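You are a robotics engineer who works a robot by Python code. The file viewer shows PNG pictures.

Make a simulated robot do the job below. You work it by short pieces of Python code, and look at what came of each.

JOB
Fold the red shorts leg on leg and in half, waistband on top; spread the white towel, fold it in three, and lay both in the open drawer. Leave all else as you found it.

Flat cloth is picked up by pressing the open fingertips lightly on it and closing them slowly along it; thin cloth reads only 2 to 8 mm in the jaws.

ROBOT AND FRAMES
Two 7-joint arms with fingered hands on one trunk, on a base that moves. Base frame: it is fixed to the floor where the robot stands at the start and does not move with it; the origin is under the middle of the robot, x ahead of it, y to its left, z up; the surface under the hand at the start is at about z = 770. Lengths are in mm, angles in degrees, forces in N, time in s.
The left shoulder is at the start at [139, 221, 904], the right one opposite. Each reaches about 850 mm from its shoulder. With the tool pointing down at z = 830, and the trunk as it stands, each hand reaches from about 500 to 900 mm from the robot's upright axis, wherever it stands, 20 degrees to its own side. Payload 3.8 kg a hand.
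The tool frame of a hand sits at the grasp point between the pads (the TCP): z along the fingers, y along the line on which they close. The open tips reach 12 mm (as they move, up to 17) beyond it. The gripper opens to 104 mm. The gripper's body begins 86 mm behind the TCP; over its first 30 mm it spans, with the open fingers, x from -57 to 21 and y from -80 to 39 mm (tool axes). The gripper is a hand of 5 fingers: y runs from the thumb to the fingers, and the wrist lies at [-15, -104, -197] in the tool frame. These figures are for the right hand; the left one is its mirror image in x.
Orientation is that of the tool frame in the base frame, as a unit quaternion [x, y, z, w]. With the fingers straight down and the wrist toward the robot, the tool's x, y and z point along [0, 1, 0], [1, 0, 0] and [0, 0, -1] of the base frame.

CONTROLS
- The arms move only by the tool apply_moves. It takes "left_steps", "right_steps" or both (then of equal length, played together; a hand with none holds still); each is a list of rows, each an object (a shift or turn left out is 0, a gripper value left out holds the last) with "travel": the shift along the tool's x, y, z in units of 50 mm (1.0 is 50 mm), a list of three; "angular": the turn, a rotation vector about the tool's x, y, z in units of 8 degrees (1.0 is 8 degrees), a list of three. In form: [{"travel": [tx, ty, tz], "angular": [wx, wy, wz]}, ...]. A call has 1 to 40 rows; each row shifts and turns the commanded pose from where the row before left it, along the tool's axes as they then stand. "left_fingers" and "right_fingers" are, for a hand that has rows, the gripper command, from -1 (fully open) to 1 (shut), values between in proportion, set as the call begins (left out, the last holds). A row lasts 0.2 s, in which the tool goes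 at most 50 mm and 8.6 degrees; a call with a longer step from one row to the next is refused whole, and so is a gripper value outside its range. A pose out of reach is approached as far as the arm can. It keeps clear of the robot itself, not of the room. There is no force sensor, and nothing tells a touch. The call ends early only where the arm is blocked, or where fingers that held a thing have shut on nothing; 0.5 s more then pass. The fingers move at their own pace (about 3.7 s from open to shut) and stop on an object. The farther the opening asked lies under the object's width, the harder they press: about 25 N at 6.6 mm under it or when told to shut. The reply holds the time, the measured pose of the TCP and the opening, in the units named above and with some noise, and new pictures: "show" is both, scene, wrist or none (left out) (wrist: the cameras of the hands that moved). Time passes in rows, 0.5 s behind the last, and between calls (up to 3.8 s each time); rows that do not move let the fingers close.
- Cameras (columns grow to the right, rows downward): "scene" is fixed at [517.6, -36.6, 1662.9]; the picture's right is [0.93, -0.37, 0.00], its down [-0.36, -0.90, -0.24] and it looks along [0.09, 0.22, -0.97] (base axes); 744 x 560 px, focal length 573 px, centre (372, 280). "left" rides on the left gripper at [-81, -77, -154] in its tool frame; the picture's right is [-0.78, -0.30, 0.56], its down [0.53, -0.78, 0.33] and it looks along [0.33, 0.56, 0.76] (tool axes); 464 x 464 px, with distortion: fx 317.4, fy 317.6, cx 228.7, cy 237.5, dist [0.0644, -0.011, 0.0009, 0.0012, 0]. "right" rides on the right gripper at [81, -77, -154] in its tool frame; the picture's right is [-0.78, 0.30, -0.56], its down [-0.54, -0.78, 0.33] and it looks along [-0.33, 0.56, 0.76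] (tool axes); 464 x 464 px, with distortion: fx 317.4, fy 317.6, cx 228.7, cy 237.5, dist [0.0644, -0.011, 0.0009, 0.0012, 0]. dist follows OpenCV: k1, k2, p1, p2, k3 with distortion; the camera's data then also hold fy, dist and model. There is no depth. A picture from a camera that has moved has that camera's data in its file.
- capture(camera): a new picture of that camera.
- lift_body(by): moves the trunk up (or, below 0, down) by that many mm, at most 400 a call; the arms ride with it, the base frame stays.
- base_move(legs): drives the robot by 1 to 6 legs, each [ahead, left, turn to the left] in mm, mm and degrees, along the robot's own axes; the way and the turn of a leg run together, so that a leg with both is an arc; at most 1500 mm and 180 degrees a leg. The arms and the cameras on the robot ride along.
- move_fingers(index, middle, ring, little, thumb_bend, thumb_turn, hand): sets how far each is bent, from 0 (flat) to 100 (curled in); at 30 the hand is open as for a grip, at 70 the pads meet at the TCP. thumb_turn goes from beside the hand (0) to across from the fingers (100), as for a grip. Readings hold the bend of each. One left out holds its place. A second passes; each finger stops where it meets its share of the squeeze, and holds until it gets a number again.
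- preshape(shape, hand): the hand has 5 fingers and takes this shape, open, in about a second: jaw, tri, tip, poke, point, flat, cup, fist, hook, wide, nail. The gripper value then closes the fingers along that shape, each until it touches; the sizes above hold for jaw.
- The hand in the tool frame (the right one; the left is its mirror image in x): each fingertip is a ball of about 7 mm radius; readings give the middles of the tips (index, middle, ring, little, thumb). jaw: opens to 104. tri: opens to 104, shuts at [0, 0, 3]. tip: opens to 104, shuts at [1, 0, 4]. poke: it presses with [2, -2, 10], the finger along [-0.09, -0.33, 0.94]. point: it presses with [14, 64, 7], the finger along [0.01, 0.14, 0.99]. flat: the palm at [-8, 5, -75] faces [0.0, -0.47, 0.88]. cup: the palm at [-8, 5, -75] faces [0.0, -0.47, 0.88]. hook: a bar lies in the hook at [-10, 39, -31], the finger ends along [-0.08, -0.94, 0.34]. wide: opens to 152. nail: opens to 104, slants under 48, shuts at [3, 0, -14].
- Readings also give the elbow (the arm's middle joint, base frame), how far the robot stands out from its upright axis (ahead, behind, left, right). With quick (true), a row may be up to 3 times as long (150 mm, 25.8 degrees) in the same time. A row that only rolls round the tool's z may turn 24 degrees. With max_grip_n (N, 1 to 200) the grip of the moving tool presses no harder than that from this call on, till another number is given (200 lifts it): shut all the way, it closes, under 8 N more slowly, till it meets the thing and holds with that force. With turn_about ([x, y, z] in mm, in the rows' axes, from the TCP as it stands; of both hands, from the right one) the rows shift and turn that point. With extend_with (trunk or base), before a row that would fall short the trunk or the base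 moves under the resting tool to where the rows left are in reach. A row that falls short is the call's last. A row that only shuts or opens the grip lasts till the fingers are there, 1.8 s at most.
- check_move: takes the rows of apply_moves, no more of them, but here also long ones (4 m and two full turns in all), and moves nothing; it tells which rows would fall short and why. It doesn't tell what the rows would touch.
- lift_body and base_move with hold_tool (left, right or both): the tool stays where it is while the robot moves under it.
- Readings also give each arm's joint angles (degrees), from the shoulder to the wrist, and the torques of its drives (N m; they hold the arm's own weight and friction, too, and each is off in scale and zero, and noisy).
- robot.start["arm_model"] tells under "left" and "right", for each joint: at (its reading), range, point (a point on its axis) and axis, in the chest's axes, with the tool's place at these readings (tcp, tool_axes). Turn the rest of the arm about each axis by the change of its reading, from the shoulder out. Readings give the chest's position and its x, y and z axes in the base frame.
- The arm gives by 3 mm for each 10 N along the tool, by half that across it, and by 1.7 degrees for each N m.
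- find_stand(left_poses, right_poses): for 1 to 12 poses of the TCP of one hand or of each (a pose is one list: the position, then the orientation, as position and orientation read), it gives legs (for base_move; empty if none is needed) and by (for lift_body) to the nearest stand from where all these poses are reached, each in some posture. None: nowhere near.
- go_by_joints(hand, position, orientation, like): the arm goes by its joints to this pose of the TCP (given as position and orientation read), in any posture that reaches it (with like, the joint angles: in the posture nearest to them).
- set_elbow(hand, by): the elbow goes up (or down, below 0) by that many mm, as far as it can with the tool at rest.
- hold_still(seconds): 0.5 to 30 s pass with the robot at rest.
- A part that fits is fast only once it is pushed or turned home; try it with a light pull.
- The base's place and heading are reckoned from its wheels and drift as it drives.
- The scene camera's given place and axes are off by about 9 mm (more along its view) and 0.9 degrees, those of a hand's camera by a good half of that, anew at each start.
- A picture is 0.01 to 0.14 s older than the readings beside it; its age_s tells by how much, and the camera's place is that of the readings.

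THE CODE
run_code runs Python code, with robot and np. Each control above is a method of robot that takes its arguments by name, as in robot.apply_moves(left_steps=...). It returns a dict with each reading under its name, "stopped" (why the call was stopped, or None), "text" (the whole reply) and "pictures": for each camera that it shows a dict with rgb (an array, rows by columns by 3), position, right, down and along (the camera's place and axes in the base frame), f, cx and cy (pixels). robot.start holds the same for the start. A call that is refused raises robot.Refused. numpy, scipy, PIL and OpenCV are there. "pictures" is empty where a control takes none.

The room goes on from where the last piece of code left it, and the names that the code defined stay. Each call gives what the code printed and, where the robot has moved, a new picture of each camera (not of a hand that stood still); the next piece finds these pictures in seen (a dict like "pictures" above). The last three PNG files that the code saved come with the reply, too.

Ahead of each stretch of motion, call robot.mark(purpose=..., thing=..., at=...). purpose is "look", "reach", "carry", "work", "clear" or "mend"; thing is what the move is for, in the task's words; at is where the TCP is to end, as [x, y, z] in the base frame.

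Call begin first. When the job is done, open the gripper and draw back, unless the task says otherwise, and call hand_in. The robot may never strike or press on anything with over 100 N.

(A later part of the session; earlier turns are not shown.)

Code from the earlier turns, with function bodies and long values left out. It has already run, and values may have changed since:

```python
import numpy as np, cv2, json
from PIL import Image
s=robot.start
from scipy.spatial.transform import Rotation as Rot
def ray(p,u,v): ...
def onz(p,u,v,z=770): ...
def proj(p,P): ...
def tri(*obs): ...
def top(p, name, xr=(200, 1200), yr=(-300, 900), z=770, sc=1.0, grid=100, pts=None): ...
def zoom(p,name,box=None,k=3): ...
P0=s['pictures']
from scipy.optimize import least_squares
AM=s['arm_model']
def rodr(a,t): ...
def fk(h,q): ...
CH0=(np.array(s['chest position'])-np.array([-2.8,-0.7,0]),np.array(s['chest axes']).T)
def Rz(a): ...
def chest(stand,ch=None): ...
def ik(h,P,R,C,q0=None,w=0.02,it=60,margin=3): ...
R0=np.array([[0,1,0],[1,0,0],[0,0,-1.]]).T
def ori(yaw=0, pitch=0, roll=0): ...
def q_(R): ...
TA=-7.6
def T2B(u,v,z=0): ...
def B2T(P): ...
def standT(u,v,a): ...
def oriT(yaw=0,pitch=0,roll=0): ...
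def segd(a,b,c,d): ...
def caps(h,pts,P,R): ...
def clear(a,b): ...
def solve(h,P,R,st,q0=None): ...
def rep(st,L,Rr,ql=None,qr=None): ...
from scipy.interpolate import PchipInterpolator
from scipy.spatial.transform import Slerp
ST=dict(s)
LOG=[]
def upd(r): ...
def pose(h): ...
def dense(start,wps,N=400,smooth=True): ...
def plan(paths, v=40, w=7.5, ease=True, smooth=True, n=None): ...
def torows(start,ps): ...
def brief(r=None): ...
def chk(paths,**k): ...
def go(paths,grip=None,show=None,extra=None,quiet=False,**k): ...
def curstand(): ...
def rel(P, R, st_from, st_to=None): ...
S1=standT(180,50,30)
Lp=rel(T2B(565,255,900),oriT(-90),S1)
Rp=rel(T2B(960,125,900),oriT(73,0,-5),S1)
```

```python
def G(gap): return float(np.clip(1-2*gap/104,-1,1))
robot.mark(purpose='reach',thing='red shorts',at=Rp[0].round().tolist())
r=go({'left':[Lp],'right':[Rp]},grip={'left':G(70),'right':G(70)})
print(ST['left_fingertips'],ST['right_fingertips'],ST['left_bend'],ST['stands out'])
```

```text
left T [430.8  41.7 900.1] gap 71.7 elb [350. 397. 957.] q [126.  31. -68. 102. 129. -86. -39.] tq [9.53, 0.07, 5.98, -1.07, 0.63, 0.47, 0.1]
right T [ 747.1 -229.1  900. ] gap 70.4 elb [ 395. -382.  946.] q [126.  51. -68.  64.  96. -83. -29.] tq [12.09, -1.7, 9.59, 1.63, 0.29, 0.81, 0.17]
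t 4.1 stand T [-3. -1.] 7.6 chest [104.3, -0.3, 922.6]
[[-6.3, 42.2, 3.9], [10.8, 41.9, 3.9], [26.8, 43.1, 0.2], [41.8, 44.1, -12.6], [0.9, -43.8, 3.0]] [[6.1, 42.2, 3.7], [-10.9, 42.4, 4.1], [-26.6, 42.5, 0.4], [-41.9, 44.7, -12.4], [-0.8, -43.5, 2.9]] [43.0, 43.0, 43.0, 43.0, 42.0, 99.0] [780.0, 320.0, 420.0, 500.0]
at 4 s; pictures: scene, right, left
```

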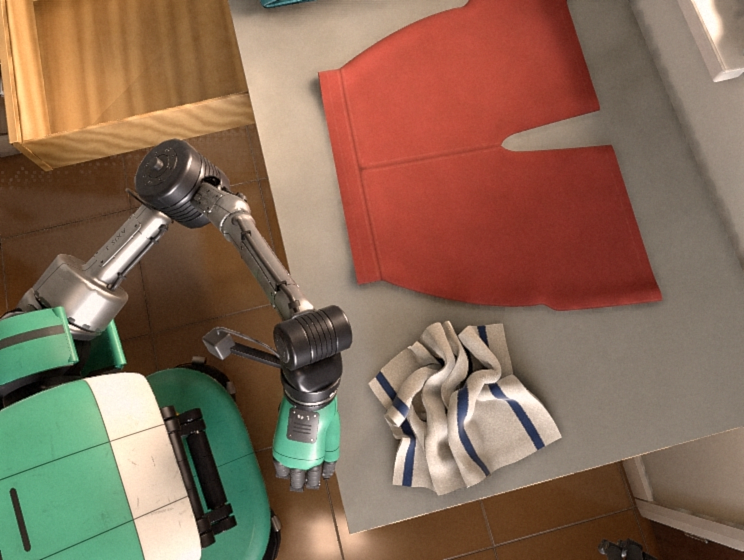

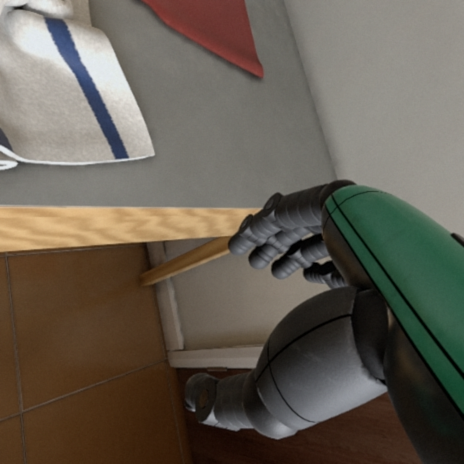

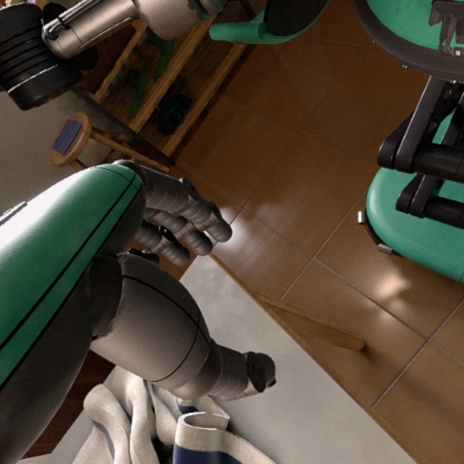

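```python
P1=dict(seen)
zoom(P1['left'],'l1.png',(232,0,464,400),3)
zoom(P1['scene'],'s1.png',(0,0,372,280),3)
sc=P1['scene'];l=P1['left'];rr=P1['right']
print('rod1',tri((sc,208,543),(l,385,155)))
print('rod2',tri((sc,232,521),(l,403,203)))
print('base wheel',tri((sc,275,522),(l,384,247)))
print('leg foot',B2T(onz(l,362,345,0)),'far leg',B2T(onz(rr,143,279,0)))
print('table corner',tri((sc,351,533),(l,207,252)))
print('towel c',tri((sc,561.5,437),(rr,155,155),(P0['right'],209,221)))
print('towel c2',tri((sc,391.5,484),(P0['right'],73,437)))
print('hem',tri((sc,662,299),(rr,263,77),(P0['right'],194,62)), tri((rr,263,77),(P0['right'],194,62)))
for h,p in(('left',l),('right',rr)):
    P,R=pose(h);tips=P+np.array(ST[h+'_fingertips'])@R.T
    print(h,proj(p,tips).round(1).tolist(),proj(sc,tips).round(1).tolist())
```

```text
rod1 (array([ 181.69518897, -117.90168444,  604.58890958]), [np.float64(1.744061273155982), np.float64(1.744061273155899)])
rod2 (array([ 190.17961999, -108.50919202,  457.55431331]), [np.float64(2.7577522016718765), np.float64(2.7577522016718916)])
base wheel (array([ 227.81834953, -161.0051303 ,  244.08725997]), [np.float64(0.8725402621140391), np.float64(0.8725402621139974)])
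leg foot [486.12737611 -80.13086299   0.        ] far leg [1135.10037328 -100.37299406    0.        ]
table corner (array([ 432.27812167, -169.78285454,  767.68000048]), [np.float64(0.6635862662343905), np.float64(0.663586266234241)])
towel c (array([ 779.07439106, -167.04080292,  772.33664917]), [np.float64(7.39103842277297), np.float64(4.650467055289937), np.float64(3.2231821162813707)])
towel c2 (array([ 511.32491153, -123.89921885,  819.27024885]), [np.float64(0.6769582907276362), np.float64(0.6769582907276893)])
hem (array([1020.45952879,  -35.58111919,  779.60677424]), [np.float64(9.105169629194553), np.float64(8.050583972284548), np.float64(5.171518313787132)]) (array([1041.12001893,  -32.76819682,  770.29866003]), [np.float64(0.9311822699515823), np.float64(0.931182269951338)])
left [[220.6, 238.5], [201.6, 252.1], [180.6, 261.2], [151.5, 266.1], [255.7, 375.1]] [[294.3, 465.0], [307.6, 466.8], [319.5, 469.9], [330.4, 473.4], [311.2, 397.8]]
right [[238.8, 236.3], [257.5, 249.6], [277.8, 259.7], [307.6, 263.4], [203.9, 371.6]] [[614.5, 553.4], [628.1, 559.8], [641.8, 566.6], [659.1, 573.3], [596.2, 626.4]]
at 4 s; pictures: l1.png, s1.png
```

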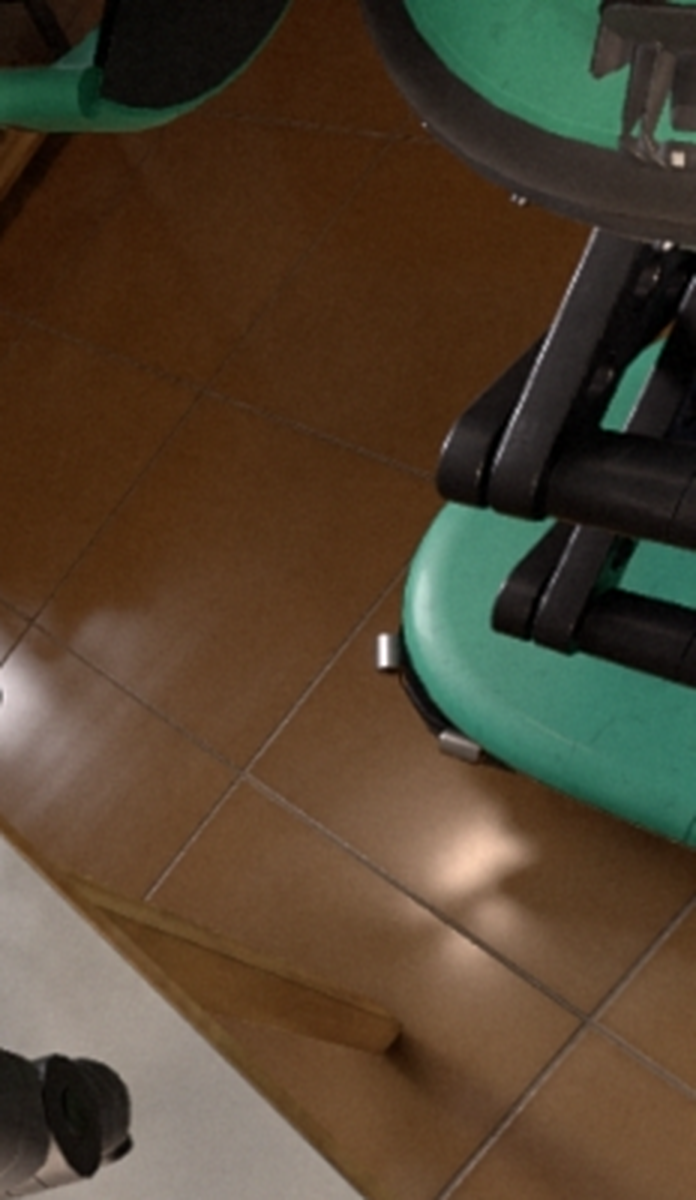

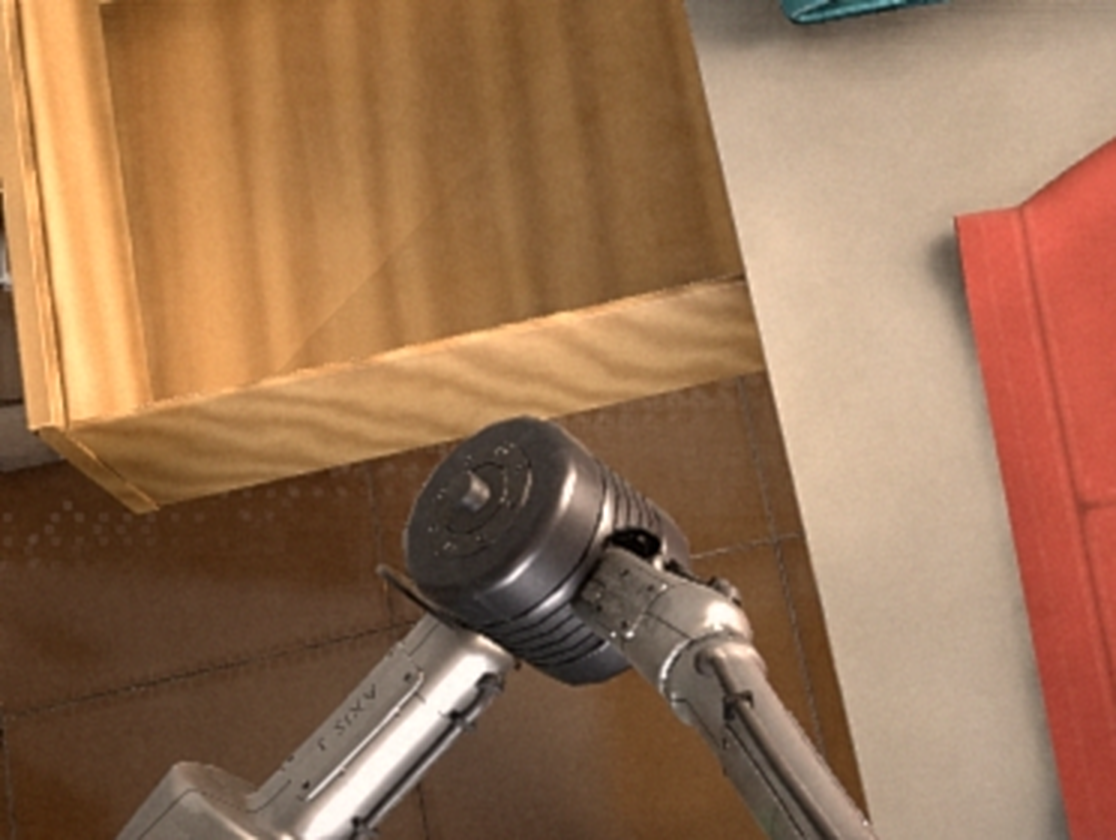

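```python
def leg(a,b):
    d=(Rz(-a[2])@[b[0]-a[0],b[1]-a[1],0])[:2];th=np.radians(b[2]-a[2])
    if abs(th)>1e-4:
        V=np.array([[np.sin(th),-(1-np.cos(th))],[1-np.cos(th),np.sin(th)]])/th;d=np.linalg.solve(V,d)
    return [float(d[0]),float(d[1]),float(np.degrees(th))]
S1=standT(175,75,30)
lg=leg(curstand(),S1);print(lg,S1)
robot.mark(purpose='reach',thing='red shorts',at=rel(*pose('right'),curstand(),S1)[0].round().tolist())
r=upd(robot.base_move(legs=[lg]));brief(r);print(r['text'])
print({a:b for a,b in r['pictures']['scene'].items() if a!='rgb'})
```

```text
[193.9489993833405, 14.839334695931754, 22.4] (np.float64(183.38194881330398), np.float64(51.196297223869195), 22.4)
left T [554.7 274.6 900.4] gap 71.7 elb [342. 574. 960.] q [128.  31. -69. 102. 130. -85. -40.] tq [9.74, -0.65, 5.94, -1.15, 0.68, 0.36, 0.06]
right T [949.8 144.2 899.8] gap 70.4 elb [ 681. -130.  946.] q [126.  51. -68.  64.  96. -83. -29.] tq [12.37, -1.73, 9.54, 2.07, 0.38, 0.77, 0.03]
t 6.8 stand T [170.  72.] 29.9 chest [276.0, 89.2, 922.4]
time: 6.8
left_position: [586.1, 198.8, 900.4]
left_orientation: [0.998, -0.066, -0.001, 0.002]
left_finger_gap: 71.7
left_shape: jaw
left_bend: [43.0, 43.0, 43.0, 43.0, 42.0, 99.0]
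left_fingertips: [[-6.3, 42.2, 3.9], [10.8, 41.9, 3.9], [26.8, 43.1, 0.2], [41.8, 44.1, -12.6], [0.9, -43.8, 3.0]]
left_joint angles: [127.5, 31.4, -68.9, 102.4, 130.1, -85.3, -39.8]
left_joint torques: [9.74, -0.65, 5.94, -1.15, 0.68, 0.36, 0.06]
left_elbow: [414.9, 523.8, 960.1]
right_position: [960.5, 17.3, 899.8]
right_orientation: [0.215, 0.976, -0.008, 0.043]
right_finger_gap: 70.4
right_shape: jaw
right_bend: [43.0, 43.0, 43.0, 43.0, 43.0, 99.0]
right_fingertips: [[6.1, 42.2, 3.7], [-10.9, 42.4, 4.1], [-26.6, 42.5, 0.4], [-41.9, 44.7, -12.4], [-0.8, -43.5, 2.9]]
right_joint angles: [126.2, 50.8, -68.1, 64.3, 96.4, -83.4, -29.1]
right_joint torques: [12.37, -1.73, 9.54, 2.07, 0.38, 0.77, 0.03]
right_elbow: [658.1, -219.2, 946.1]
trunk travel left (down, up): [-26.0, 431.0]
robot x, y, heading: [178.4, 49.1, 22.3]
stands out: [780.0, 380.0, 420.0, 500.0]
chest position: [276.0, 89.2, 922.4]
chest axes: [[0.8208, 0.336, -0.4619], [-0.3786, 0.9255, 0.0003], [0.4276, 0.1746, 0.8869]]
{'position': array([ 517.6,  -36.6, 1662.9]), 'right': array([ 0.9289, -0.3705,  0.    ]), 'down': array([-0.3595, -0.9015, -0.241 ]), 'along': array([ 0.0893,  0.2239, -0.9705]), 'f': 573.2, 'cx': 372.0, 'cy': 280.0, 'age_s': 0.087}
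at 7 s; pictures: scene, right, left
```

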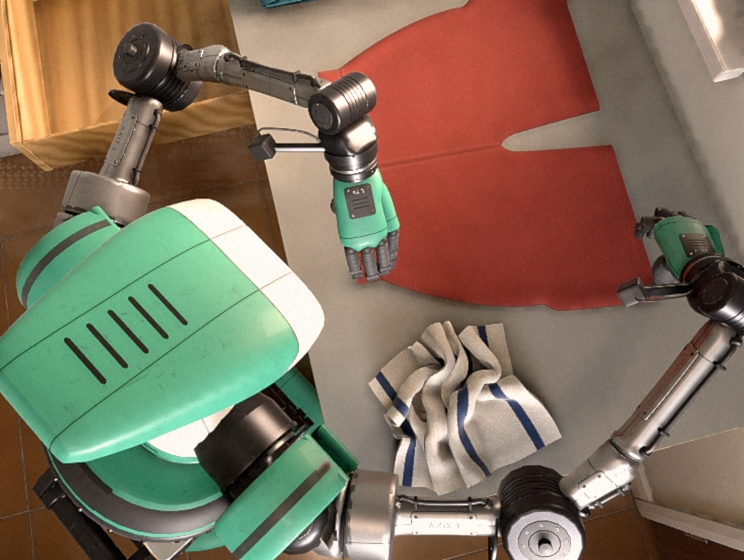

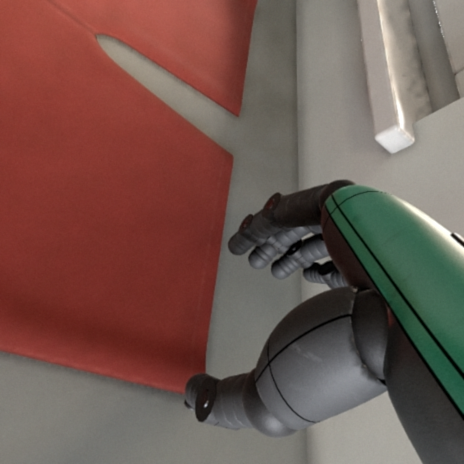

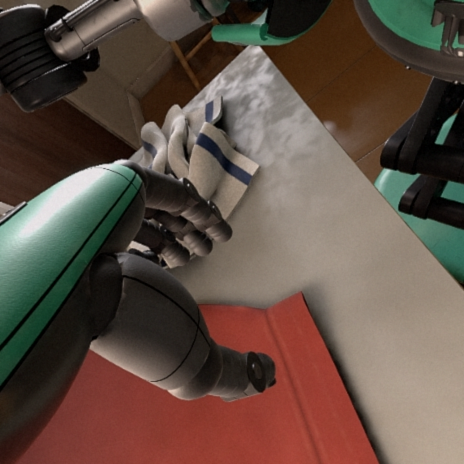

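```python
P2=dict(seen)
def sub(p,u,v,w=4):
    g=cv2.cvtColor(p['rgb'],cv2.COLOR_RGB2GRAY).astype(np.float32)
    return u,v
def sheet(items,name,k=8,w=14):
    tiles=[]
    for p,u,v in items:
        M=np.array([[k,0,(w-u)*k],[0,k,(w-v)*k]],float)
        t=cv2.warpAffine(p['rgb'],M,(2*w*k,2*w*k),flags=cv2.INTER_CUBIC)
        cv2.drawMarker(t,(w*k,w*k),(0,255,255),cv2.MARKER_CROSS,12,1);tiles.append(t)
    while len(tiles)%6:tiles.append(np.zeros_like(tiles[0]))
    Image.fromarray(np.vstack([np.hstack(tiles[i:i+6]) for i in range(0,len(tiles),6)])).save(name)
PP={0:P0,1:P1,2:P2}
OBS={'tab':[('scene',1,351,533),('left',1,207,252),('left',2,258,45)],
'tNL':[('scene',1,368.5,384),('left',2,259,165)],
'tFR':[('scene',1,561.5,437),('right',0,209,221),('right',1,155,155)],
'tNR':[('scene',1,391.5,484),('right',0,73,437),('left',2,222,96)],
'tFL':[('scene',1,502,323),('right',0,68,133)],
'hemR':[('scene',1,662,299),('right',0,194,62),('right',1,263,77)],
'hemRi':[('scene',1,612,145),('left',0,182,50),('right',2,233,154)],
'hemLi':[('scene',1,599,109),('left',0,158,72),('right',2,239,116)],
'crotch':[('scene',1,501,146),('left',0,174,123),('right',2,95,33)],
'wr':[('scene',1,358,284),('left',0,310,198),('left',2,302,292)],
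'wr2':[('scene',1,381,279),('left',0,303,174),('left',2,267,309)]}
sheet([(PP[i][c],u,v) for o in OBS.values() for c,i,u,v in o],'sheet.png')
```

```text
at 7 s; pictures: sheet.png
```

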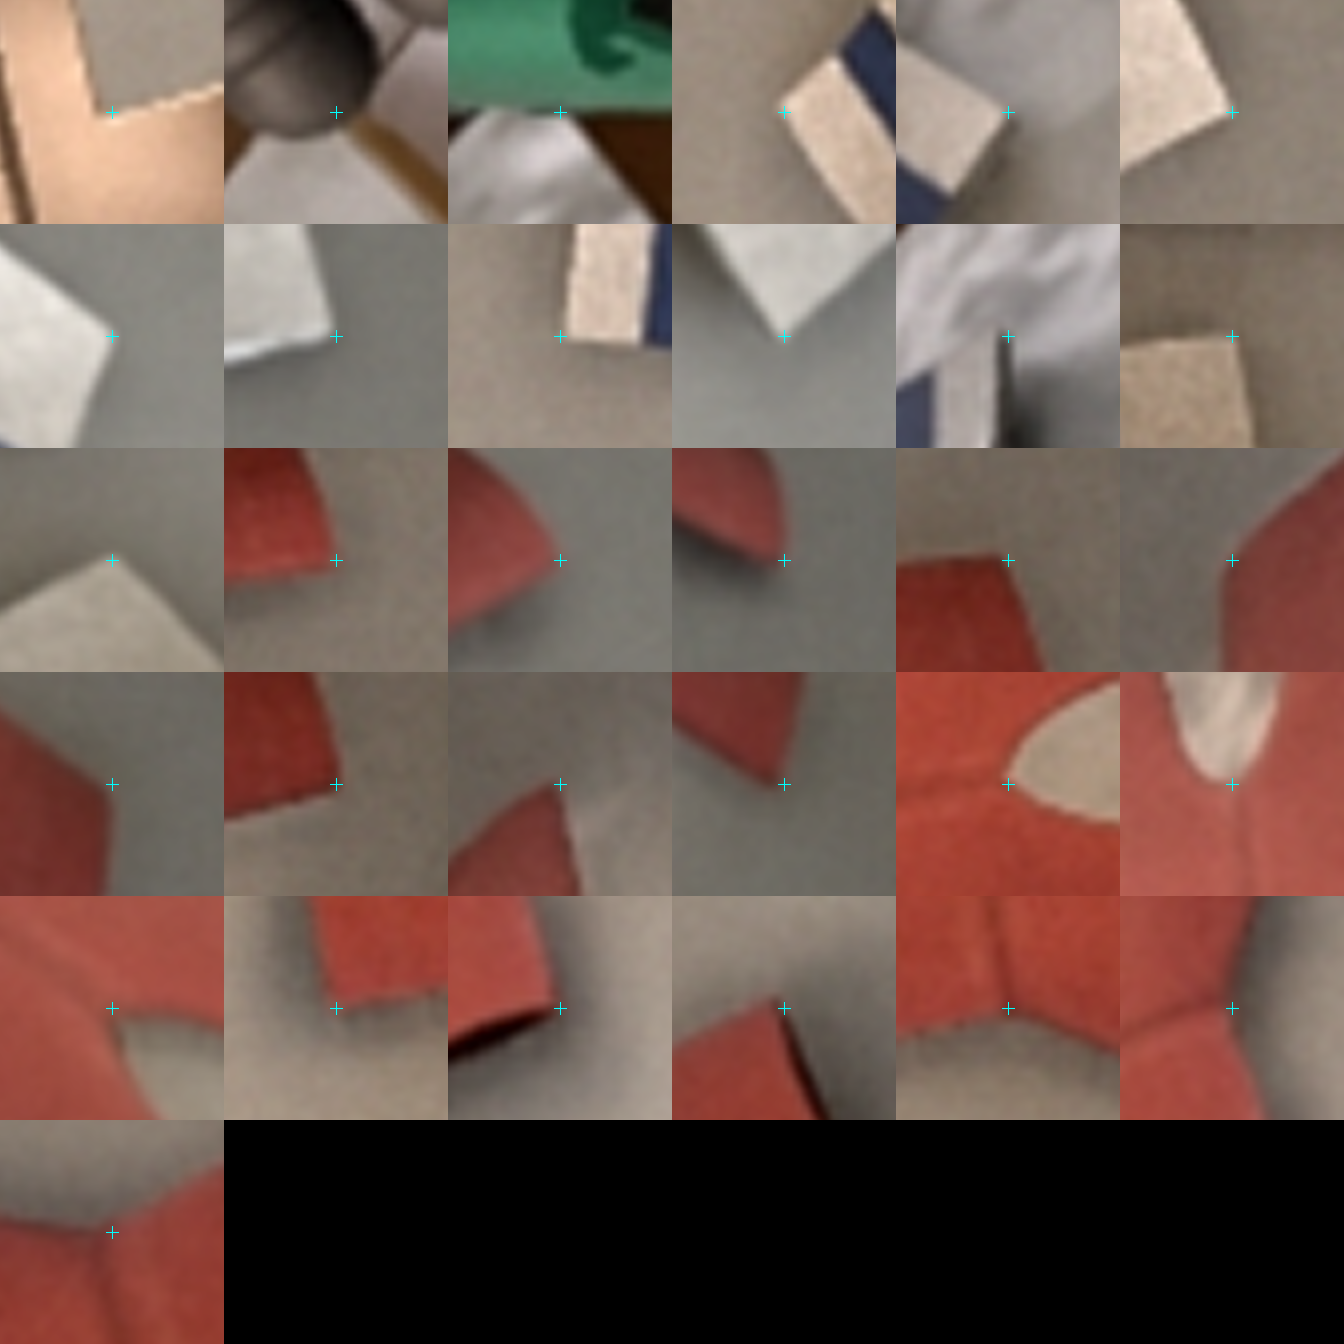

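```python
OBS={'tab':[('scene',1,349.8,533.8),('left',1,206,250.5),('left',2,255,41)],
'tNL':[('scene',1,367.6,383.3),('left',2,259,164.7)],
'tFR':[('scene',1,561.4,437),('right',0,209.3,220.6),('right',1,154.8,155)],
'tNR':[('scene',1,392,484.3),('right',0,72.8,437),('left',2,221,94.8)],
'tFL':[('scene',1,502.4,323),('right',0,68,132.2)],
'hemR':[('scene',1,662,299.8),('right',0,193.6,61.5),('right',1,263,78)],
'hemRi':[('scene',1,611,144.2),('left',0,181.2,50),('right',2,233,155)],
'hemLi':[('scene',1,599.8,109),('left',0,157.5,71.3),('right',2,238.3,116.6)],
'crotch':[('scene',1,500.6,145.2),('left',0,174,123),('right',2,95.4,34.3)],
'wr':[('scene',1,357.7,284),('left',0,309.2,197.8),('left',2,301.3,290.7)],
'wr2':[('scene',1,381,279),('left',0,302.5,174),('left',2,266,309)]}
def adj(p,c):
    A=np.array([p['right'],p['down'],p['along']]).T
    q=dict(p);q['position']=np.array(p['position'])+A@c[:3]
    A2=A@Rot.from_rotvec(np.radians(c[3:6])).as_matrix();q['right'],q['down'],q['along']=A2.T
    return q
names=list(OBS);views=sorted({(c,i) for o in OBS.values() for c,i,_,_ in o if c!='scene'})
X0=np.array([tri(*[(PP[i][c],u,v) for c,i,u,v in OBS[n]])[0] for n in names])
def unpack(x):
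    C={'scene':x[:6],'left':x[6:12],'right':x[12:18]};od=x[18:21]
    V={v:x[21+3*j:24+3*j] for j,v in enumerate(views)};X=x[21+3*len(views):].reshape(-1,3)
    return C,od,V,X
def camv(c,i,C,od,V):
    q=adj(PP[i][c],C[c])
    if c!='scene':
        q['position']=q['position']+V[(c,i)]
        if i==2:
            M=Rz(od[2]);o=np.array([178,49,0]);q['position']=M@(q['position']-o)+o+[od[0],od[1],0]
            for k in('right','down','along'):q[k]=M@q[k]
    return q
def res(x):
    C,od,V,X=unpack(x);r=[]
    for n,P in zip(names,X):
        for c,i,u,v in OBS[n]: r+=list((proj(camv(c,i,C,od,V),P)-[u,v])/(1.5 if n=='tab' else 0.6))
    r+=list(C['scene']/[5,5,8,.55,.55,.55])+list(C['left']/[3,3,4,.35,.35,.35])+list(C['right']/[3,3,4,.35,.35,.35])+list(od/[4,4,.3])
    for v in V.values(): r+=list(v/2)
    return np.array(r)
so=least_squares(res,np.r_[np.zeros(21+3*len(views)),X0.ravel()])
CAL,od,V,X=unpack(so.x);print(so.cost,{k:v.round(2) for k,v in CAL.items()},od.round(2))
cov=np.sqrt(np.diag(np.linalg.inv(so.jac.T@so.jac)))[21+3*len(views):].reshape(-1,3)
for n,P,c in zip(names,X,cov):print(n,P.round(1),B2T(P).round(1),c.round(1))
def cal(pics,c): return adj(pics[c],CAL[c])
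print(B2T(onz(cal(P2,'left'),301.3,290.7,X[9,2])),B2T(onz(cal(P2,'right'),206,392,780)))
```

```text
18.0327646106078 {'scene': array([ -0.83,  -0.39, -19.74,   0.2 ,   0.47,  -0.05]), 'left': array([-1.89,  1.18,  2.8 , -0.05,  0.09,  0.48]), 'right': array([ 0.45, -4.04,  8.04,  0.11,  0.15, -0.08])} [ 4.85  3.15 -0.06]
tab [ 433.6 -176.   768.2] [ 453.1 -117.1  768.2] [2.1 3.3 5. ]
tNL [538.9  17.2 775.7] [531.9  88.3 775.7] [1.7 1.9 4.2]
tFR [ 783.4 -167.9  777.9] [798.7 -62.9 777.9] [2.6 2.5 4.7]
tNR [ 517.9 -134.9  777. ] [531.2 -65.2 777. ] [1.9 2.4 4.4]
tFL [775.2  25.8 774.4] [765.  128.1 774.4] [3.  2.1 5.8]
hemR [1032.2  -35.7  776.8] [1027.9  101.1  776.8] [4.1 2.6 5.3]
hemRi [1088.7  242.6  768.4] [1047.1  384.4  768.4] [5.  3.1 5.3]
hemLi [1104.   313.5  765.9] [1052.9  456.7  765.9] [5.2 3.6 5.3]
crotch [907.1 314.7 768.4] [857.5 431.9 768.4] [3.5 2.8 4.5]
wr [582.4 172.1 775.6] [554.6 247.7 775.6] [1.9 1.7 4.6]
wr2 [621.4 164.6 773.4] [594.1 245.4 773.4] [2.1 1.7 4.5]
[548.55015837 244.49260768 775.59234347] [1023.12377299   97.38676259  780.        ]
at 7 s; pictures: none, as the robot has not moved
```

```python
def topT(p,name,ur,vr,z=770,sc=2.0,grid=50,pts=None):
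    q=dict(p)
    for k in('position','right','down','along'): q[k]=Rz(-TA)@np.array(p[k],float)
    return top(q,name,ur,vr,z,sc,grid,pts)
def tipsat(h,P,R,gap=None):
    t=np.array(ST[h+'_fingertips'],float)
    if gap is not None:
        d=(gap-ST[h+'_finger_gap'])/2;t[:4,1]+=d;t[4,1]-=d
    return np.array(P)+t@R.T
GL=(T2B(573,252,792),oriT(-94,-2));GR=(T2B(985,117,792),oriT(73,4,-5))
a=topT(cal(P2,'left'),None,(480,700),(140,400),774,2.5,pts=[B2T(t) for t in tipsat('left',*GL,52)])
b=topT(cal(P2,'right'),None,(860,1080),(20,280),776,2.5,pts=[B2T(t) for t in tipsat('right',*GR,52)])
Image.fromarray(np.hstack([a,b])).save('plan.png')
topT(cal(P1,'scene'),'topS.png',(50,1150),(-150,950),770,1.0,100)
```

```text
at 7 s; pictures: plan.png, topS.png
```

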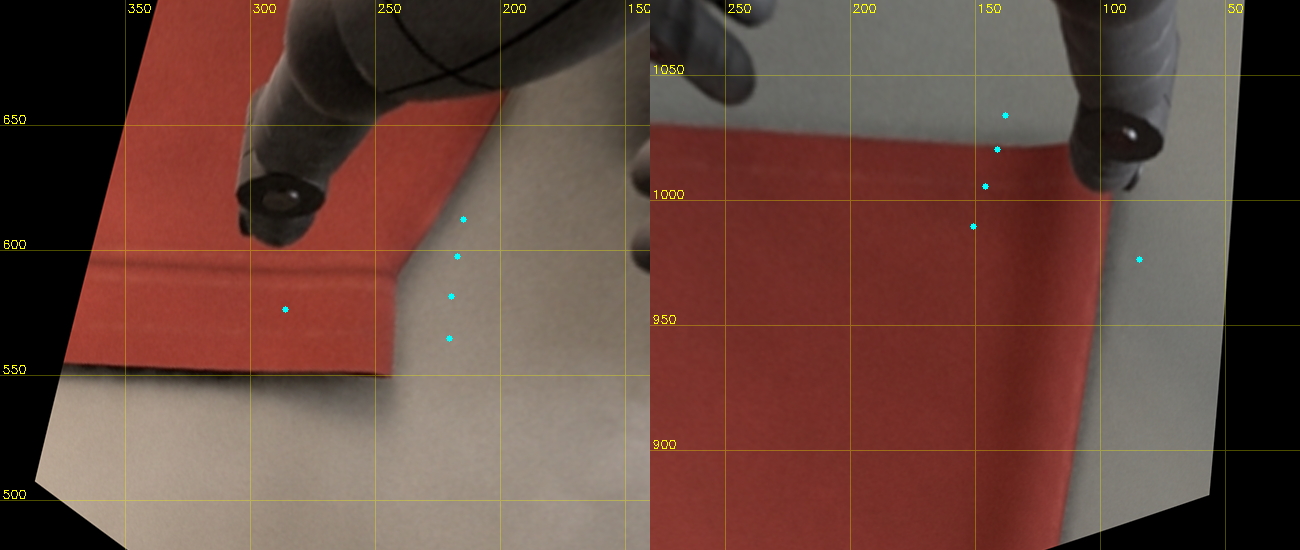

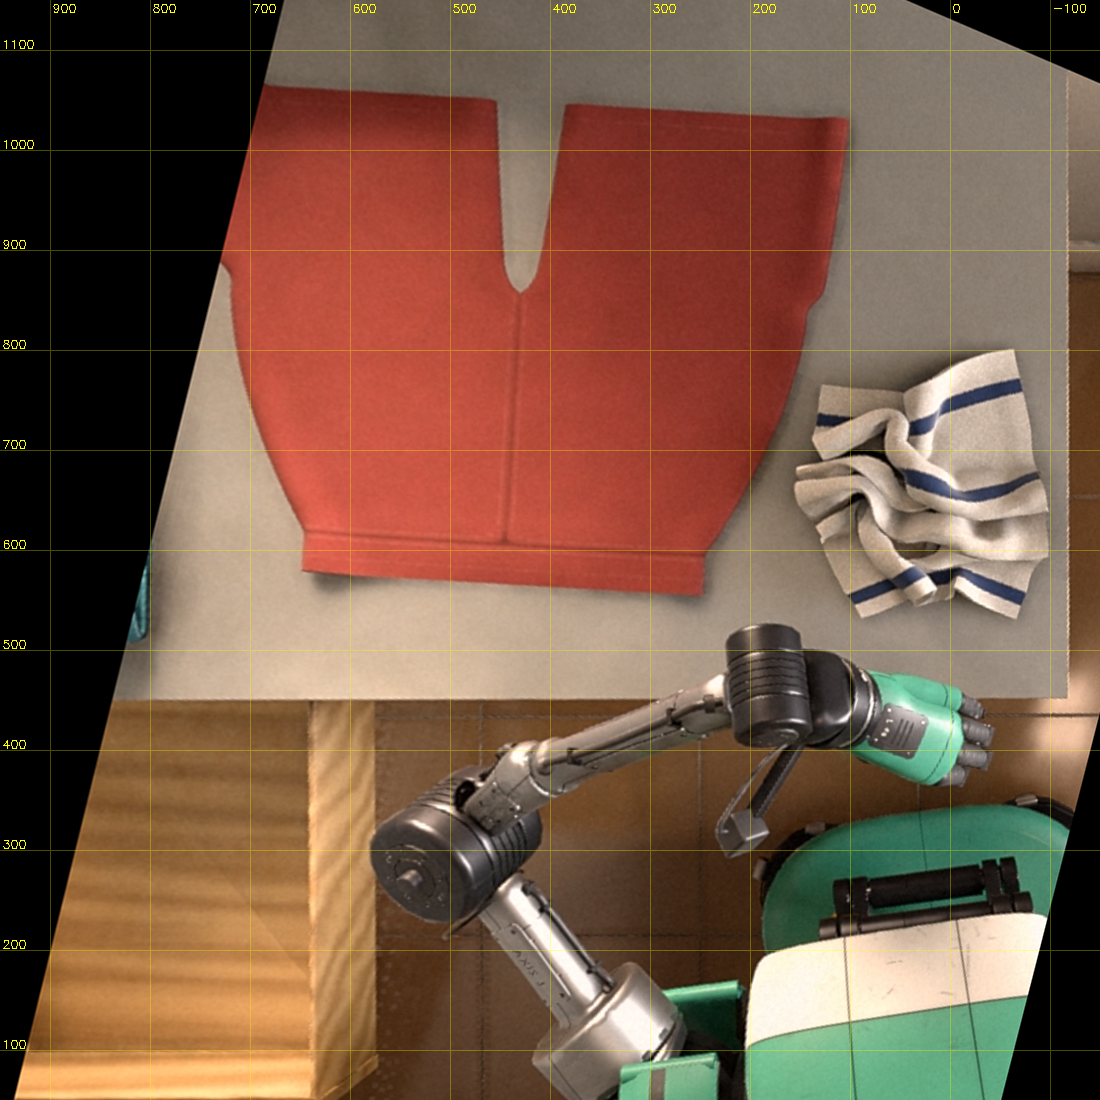

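```python
def chestnow(): return np.array(ST['chest position'],float),np.array(ST['chest axes'],float).T
def jac(h):
    c,A=chestnow();p,R,pts,ax=fk(h,ST[h+'_joint angles'])
    return A@np.cross(ax,p-pts).T/1000
def fz(h,t0):
    jz=jac(h)[2];d=np.array(ST[h+'_joint torques'])-t0
    return -float(jz@d/(jz@jz))
def tq(h): return np.array(ST[h+'_joint torques'],float)
GL=(T2B(573,253,790),oriT(-94,-2));GR=(T2B(978,117,790),oriT(79,4,-5))
chk({'left':[GL],'right':[GR]})
robot.mark(purpose='reach',thing='red shorts',at=GR[0].round().tolist())
r=go({'left':[(GL[0]+[0,0,35],GL[1]),GL],'right':[(GR[0]+[0,0,35],GR[1]),GR]},grip={'left':G(52),'right':G(52)},v=25)
print(ST['left_fingertips'],ST['right_fingertips'])
```

```text
5 rows: every row is in reach
left fingertips at the last pose, as now bent (base frame): [[587.0, 135.0, 785.0], [604.0, 132.0, 785.0], [619.0, 128.0, 789.0], [634.0, 123.0, 802.0], [611.0, 217.0, 789.0]]
right fingertips at the last pose, as now bent (base frame): [[993.0, 28.0, 789.0], [1009.0, 23.0, 790.0], [1024.0, 19.0, 796.0], [1037.0, 15.0, 810.0], [971.0, -54.0, 784.0]]
left T [573.1 253.6 789.9] gap 51.8 elb [360. 569. 916.] q [118.  29. -77. 106. 120. -78. -46.] tq [9.86, -0.13, 6.46, -0.67, 0.68, 0.39, -0.02]
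right T [978.  117.1 789.3] gap 51.8 elb [ 676. -155.  896.] q [111.  56. -65.  64. 103. -73. -46.] tq [12.17, -0.15, 10.68, 2.16, 0.54, 0.77, 0.02]
t 8.6 stand T [170.  72.] 30.0 chest [276.1, 89.5, 922.7]
[[-5.6, 33.1, 3.3], [11.3, 32.6, 4.4], [26.7, 33.2, -0.5], [42.5, 34.6, -12.4], [0.9, -34.3, 3.0]] [[5.7, 32.5, 4.5], [-11.0, 32.9, 4.7], [-27.0, 34.1, 0.4], [-41.0, 36.5, -11.9], [-0.5, -33.8, 3.0]]
at 9 s; pictures: scene, right, left
```

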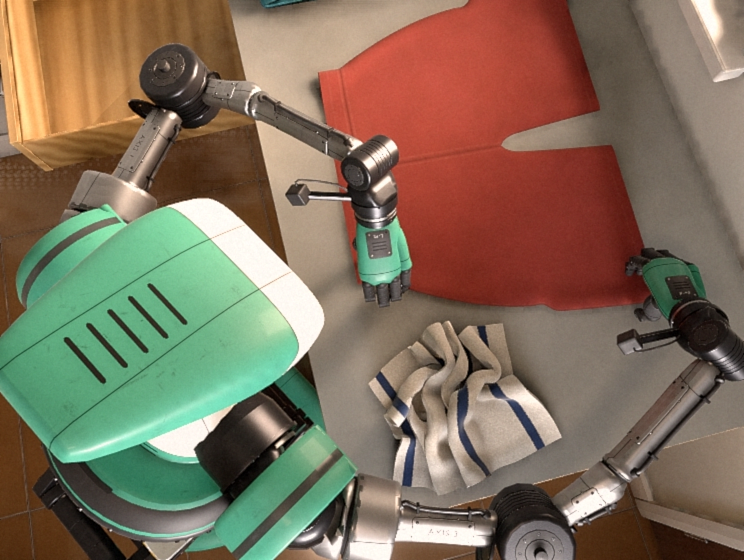

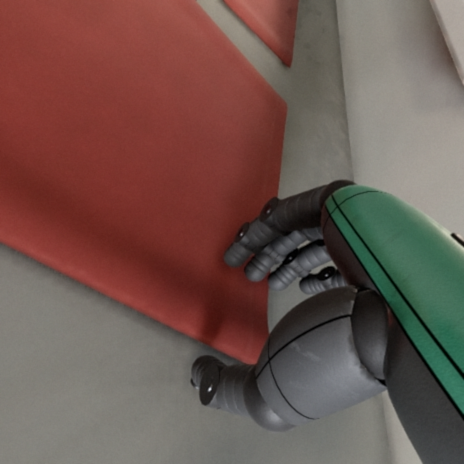

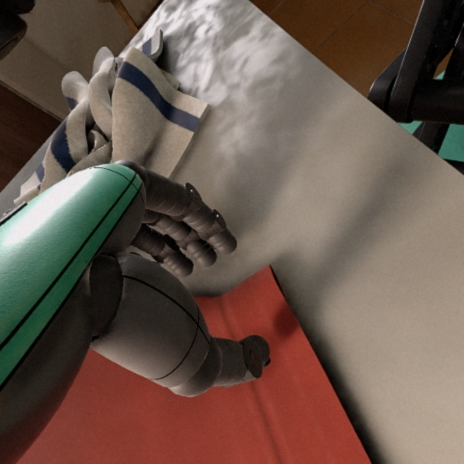

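```python
P3=dict(seen)
def shift(d,grip=None,n=1,extra=None,show=None):
    a={}
    for h,v in d.items():
        R=pose(h)[1];a[h+'_steps']=[{'travel':(R.T@np.asarray(v,float)/50/n).tolist()} for _ in range(n)]
        if grip and h in grip:a[h+'_fingers']=grip[h]
    if extra:a.update(extra)
    if show:a['show']=show
    r=upd(robot.apply_moves(**a))
    if r.get('stopped'):print('STOPPED',r['stopped'])
    return r
def touch(hands,steps,thr=3.5):
    t0={h:tq(h) for h in hands};act=list(hands)
    for st in steps:
        shift({h:[0,0,-st] for h in act})
        for h in list(act):
            f=fz(h,t0[h]);print(h,'z',ST[h+'_position'][2],'F',round(f,1),ST[h+'_bend'],end=' | ')
            if f>thr:act.remove(h)
        print()
        if not act:break
    return t0
T0=touch(['left','right'],[6,3,3,3,3,3])
brief()
```

```text
left z 784.6 F -0.8 [50.0, 50.0, 50.0, 50.0, 50.0, 100.0] | right z 783.3 F 0.8 [50.0, 50.0, 50.0, 49.0, 50.0, 100.0] | 
left z 781.5 F 0.0 [50.0, 50.0, 50.0, 50.0, 50.0, 100.0] | right z 781.7 F 1.9 [50.0, 50.0, 50.0, 49.0, 50.0, 100.0] | 
left z 780.6 F 3.7 [51.0, 50.0, 50.0, 50.0, 50.0, 100.0] | right z 781.2 F 5.8 [50.0, 50.0, 50.0, 49.0, 50.0, 100.0] | 
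left T [573.1 253.2 780.6] gap 52.2 elb [359. 568. 910.] q [117.  29. -77. 106. 118. -77. -46.] tq [8.67, 0.14, 5.22, -0.11, 0.47, -0.04, -0.03]
right T [976.9 117.4 781.2] gap 51.8 elb [ 676. -156.  893.] q [110.  56. -65.  64. 102. -72. -46.] tq [9.62, -0.19, 7.12, 1.49, 0.24, 0.19, 0.15]
t 10.6 stand T [170.  72.] 30.0 chest [275.4, 89.4, 923.0]
at 11 s; pictures: scene, right, left
```

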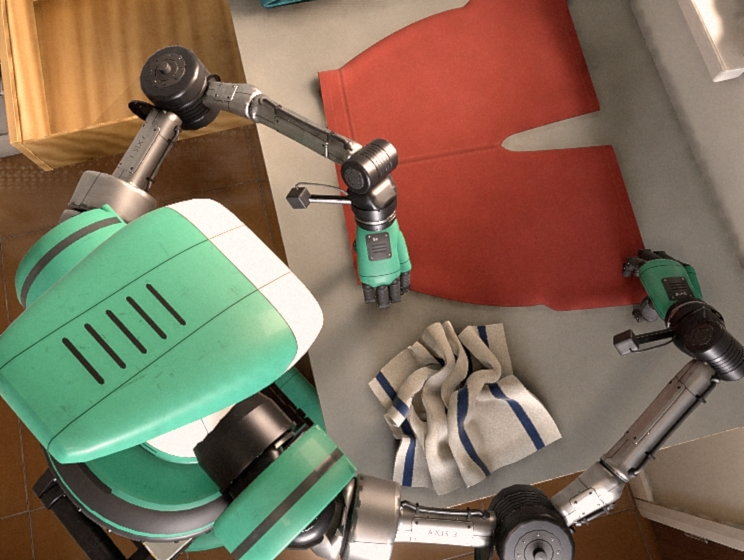

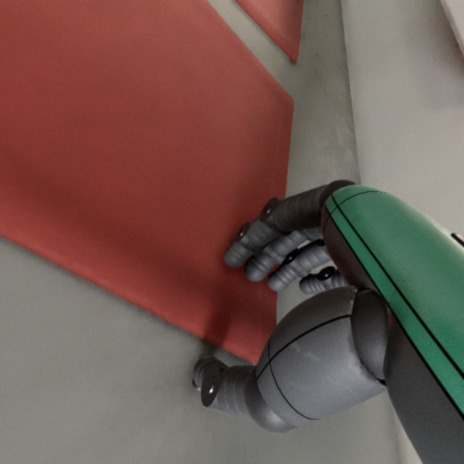

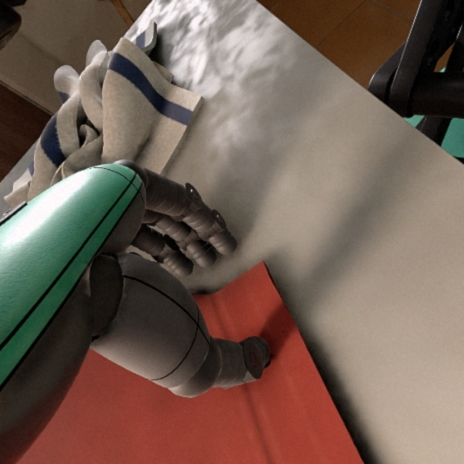

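```python
def zz(items,name,k=4):
    ims=[cv2.resize(p['rgb'][b[1]:b[3],b[0]:b[2]],None,fx=k,fy=k,interpolation=cv2.INTER_CUBIC) for p,b in items]
    H=max(i.shape[0] for i in ims)
    Image.fromarray(np.hstack([np.pad(i,((0,H-i.shape[0]),(0,4),(0,0))) for i in ims])).save(name)
zz([(seen['left'],(150,200,330,420)),(seen['right'],(150,200,330,420))],'z.png')
```

```text
at 11 s; pictures: z.png
```

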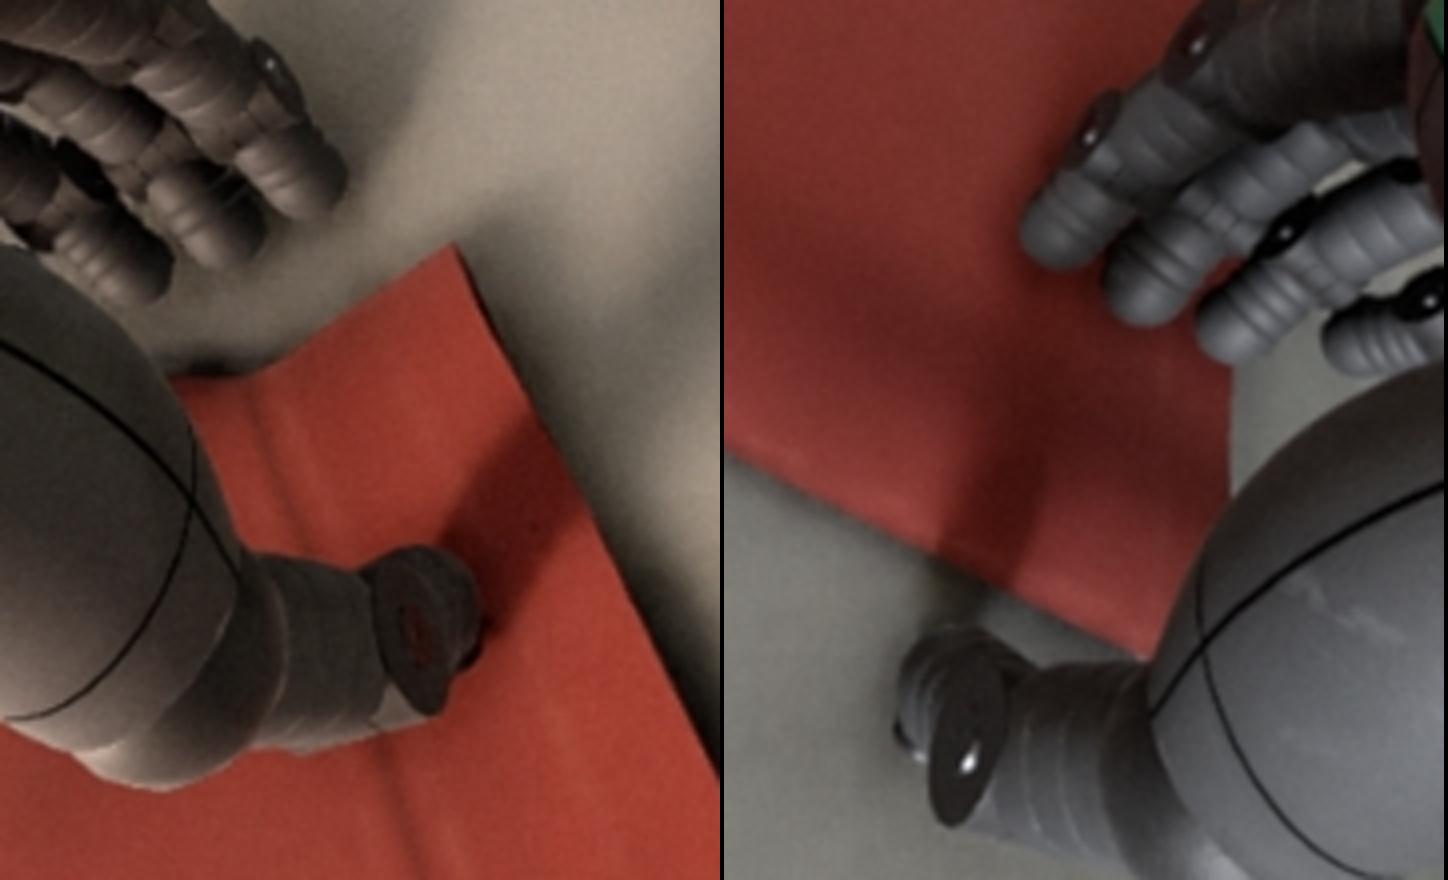

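```python
def pinch(d,n=9,tail=2,g=1.0,extra=None):
    a={}
    for h,v in d.items():
        R=pose(h)[1];a[h+'_steps']=[{'travel':(R.T@np.asarray(v,float)/50/n).tolist()} for _ in range(n)]+[{'travel':[0,0,0]} for _ in range(tail)]
        a[h+'_fingers']=g
    if extra:a.update(extra)
    r=upd(robot.apply_moves(**a));brief(r);return r
def hy(h):
    y=pose(h)[1][:,1].copy();y[2]=0;return y/np.linalg.norm(y)
robot.mark(purpose='reach',thing='red shorts',at=(pose('right')[0]+20*hy('right')).round().tolist())
r=pinch({'left':-20*hy('left')+[0,0,-0.5],'right':20*hy('right')+[0,0,-0.5]})
print(ST['left_fingertips'],ST['right_fingertips'])
zz([(seen['left'],(150,200,330,420)),(seen['right'],(150,200,330,420))],'z.png') if False else None
```

```text
left T [574.2 272.3 780.4] gap 0.0 elb [349. 575. 912.] q [118.  31. -78. 106. 120. -78. -49.] tq [8.98, 0.22, 5.23, -0.06, 0.39, 0.01, 0.02]
right T [981.7 136.4 780.3] gap 2.9 elb [ 681. -142.  896.] q [111.  54. -67.  62. 103. -71. -46.] tq [9.9, -0.52, 7.9, 3.21, 0.58, 0.39, 0.12]
t 13.3 stand T [170.  72.] 30.0 chest [275.2, 89.2, 923.3]
[[-2.4, 1.9, 4.0], [10.4, 2.1, 5.1], [27.9, 0.1, 0.3], [43.1, 2.0, -13.3], [1.4, -13.8, 2.8]] [[6.3, -4.1, 2.5], [-8.3, -4.5, 2.3], [-26.2, -0.3, 0.8], [-42.9, 2.3, -13.0], [-0.6, -18.1, 1.4]]
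at 14 s; pictures: scene, right, left
```

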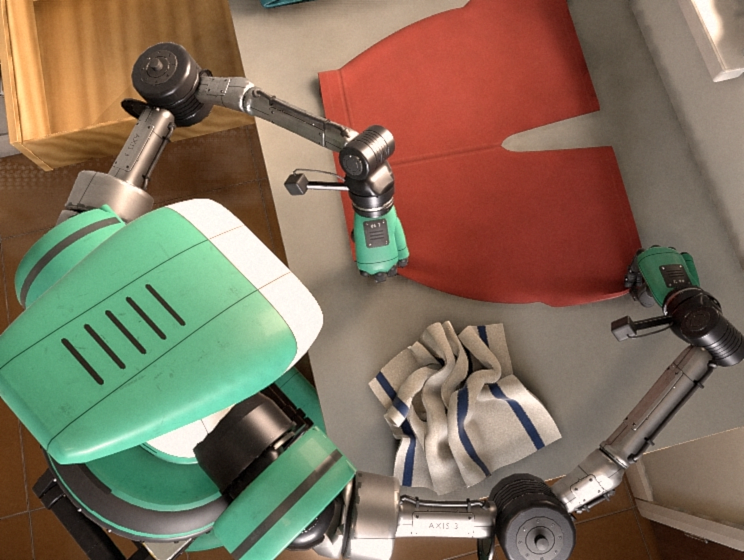

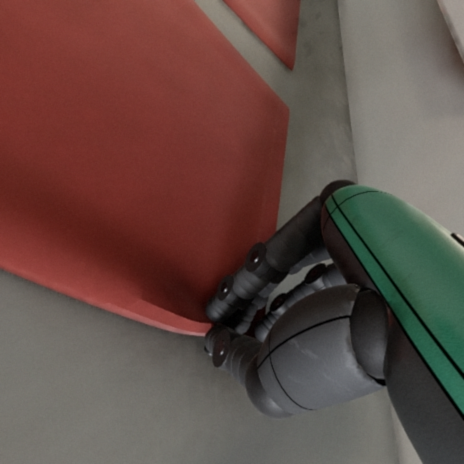

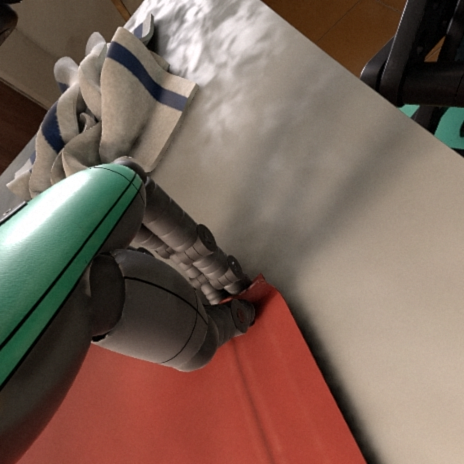

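```python
zz([(seen['left'],(170,220,330,380)),(seen['right'],(130,220,290,380))],'z.png',k=4.5)
S2=standT(190,375,35)
# pinch points (between the pads) now
def pinchpt(h):
    P,R=pose(h);t=np.array(ST[h+'_fingertips']);return P+R@((t[4]+(t[0]+t[1])/2)/2)
for h in('left','right'):print(h,B2T(pinchpt(h)).round(1))
c0=np.array([563,444.]);cd=np.array([np.cos(np.radians(-3.3)),np.sin(np.radians(-3.3))]);cn=np.array([-cd[1],cd[0]])
for h in('left','right'):
    p=B2T(pinchpt(h))[:2];d=(p-c0)@cn;print(h,'along',(p-c0)@cd,'dist',d,'mirror',p-2*d*cn)
for hd,v in((35,375),(38,385),(42,380)):
  for roll in(-12,-20):
    print(hd,v,roll);rep(standT(190,v,hd),(T2B(592,600,795),oriT(-94)),(T2B(1012,705,795),oriT(88,0,roll)),ST['left_joint angles'],ST['right_joint angles'])
```

```text
left [577.3 278.2 776.9]
right [980.5 125.4 777.7]
left along 23.871147832966887 dist -164.7489797359915 mirror [596.3151798  607.10167632]
right along 435.14443780844994 dist -294.0323161924353 mirror [1014.34857271  712.49609054]
35 375 -12
 L [118.  26. -76.  99. 123. -82. -54.] 0.0 elb [347. 879. 914.] 
 R [125.  -0. -81.   5. 110. -69. -69.] 17.4 elb [698. 397. 938.]  clear 127
35 375 -20
 L [118.  26. -76.  99. 123. -82. -54.] 0.0 elb [347. 879. 914.] 
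 R [122.  13. -72.  20.  90. -62. -56.] 0.2 elb [693. 410. 935.]  clear 113
38 385 -12
 L [118.  20. -77.  96. 122. -81. -54.] 0.1 elb [346. 878. 916.] 
 R [124.  12. -70.   6.  95. -69. -63.] 4.7 elb [698. 431. 940.]  clear 99
38 385 -20
 L [118.  20. -77.  96. 122. -81. -54.] 0.1 elb [346. 878. 916.] 
 R [119.  27. -72.  38.  88. -63. -48.] 0.0 elb [719. 382. 922.]  clear 141
42 380 -12
 L [119.  13. -77.  91. 123. -83. -57.] 0.0 elb [337. 864. 918.] 
 R [121.  26. -70.  25.  93. -69. -54.] 0.2 elb [716. 416. 932.]  clear 114
42 380 -20
 L [119.  13. -77.  91. 123. -83. -57.] 0.0 elb [337. 864. 918.] 
 R [118.  36. -72.  46.  87. -63. -45.] 0.1 elb [730. 372. 917.]  clear 148
at 14 s; pictures: z.png
```

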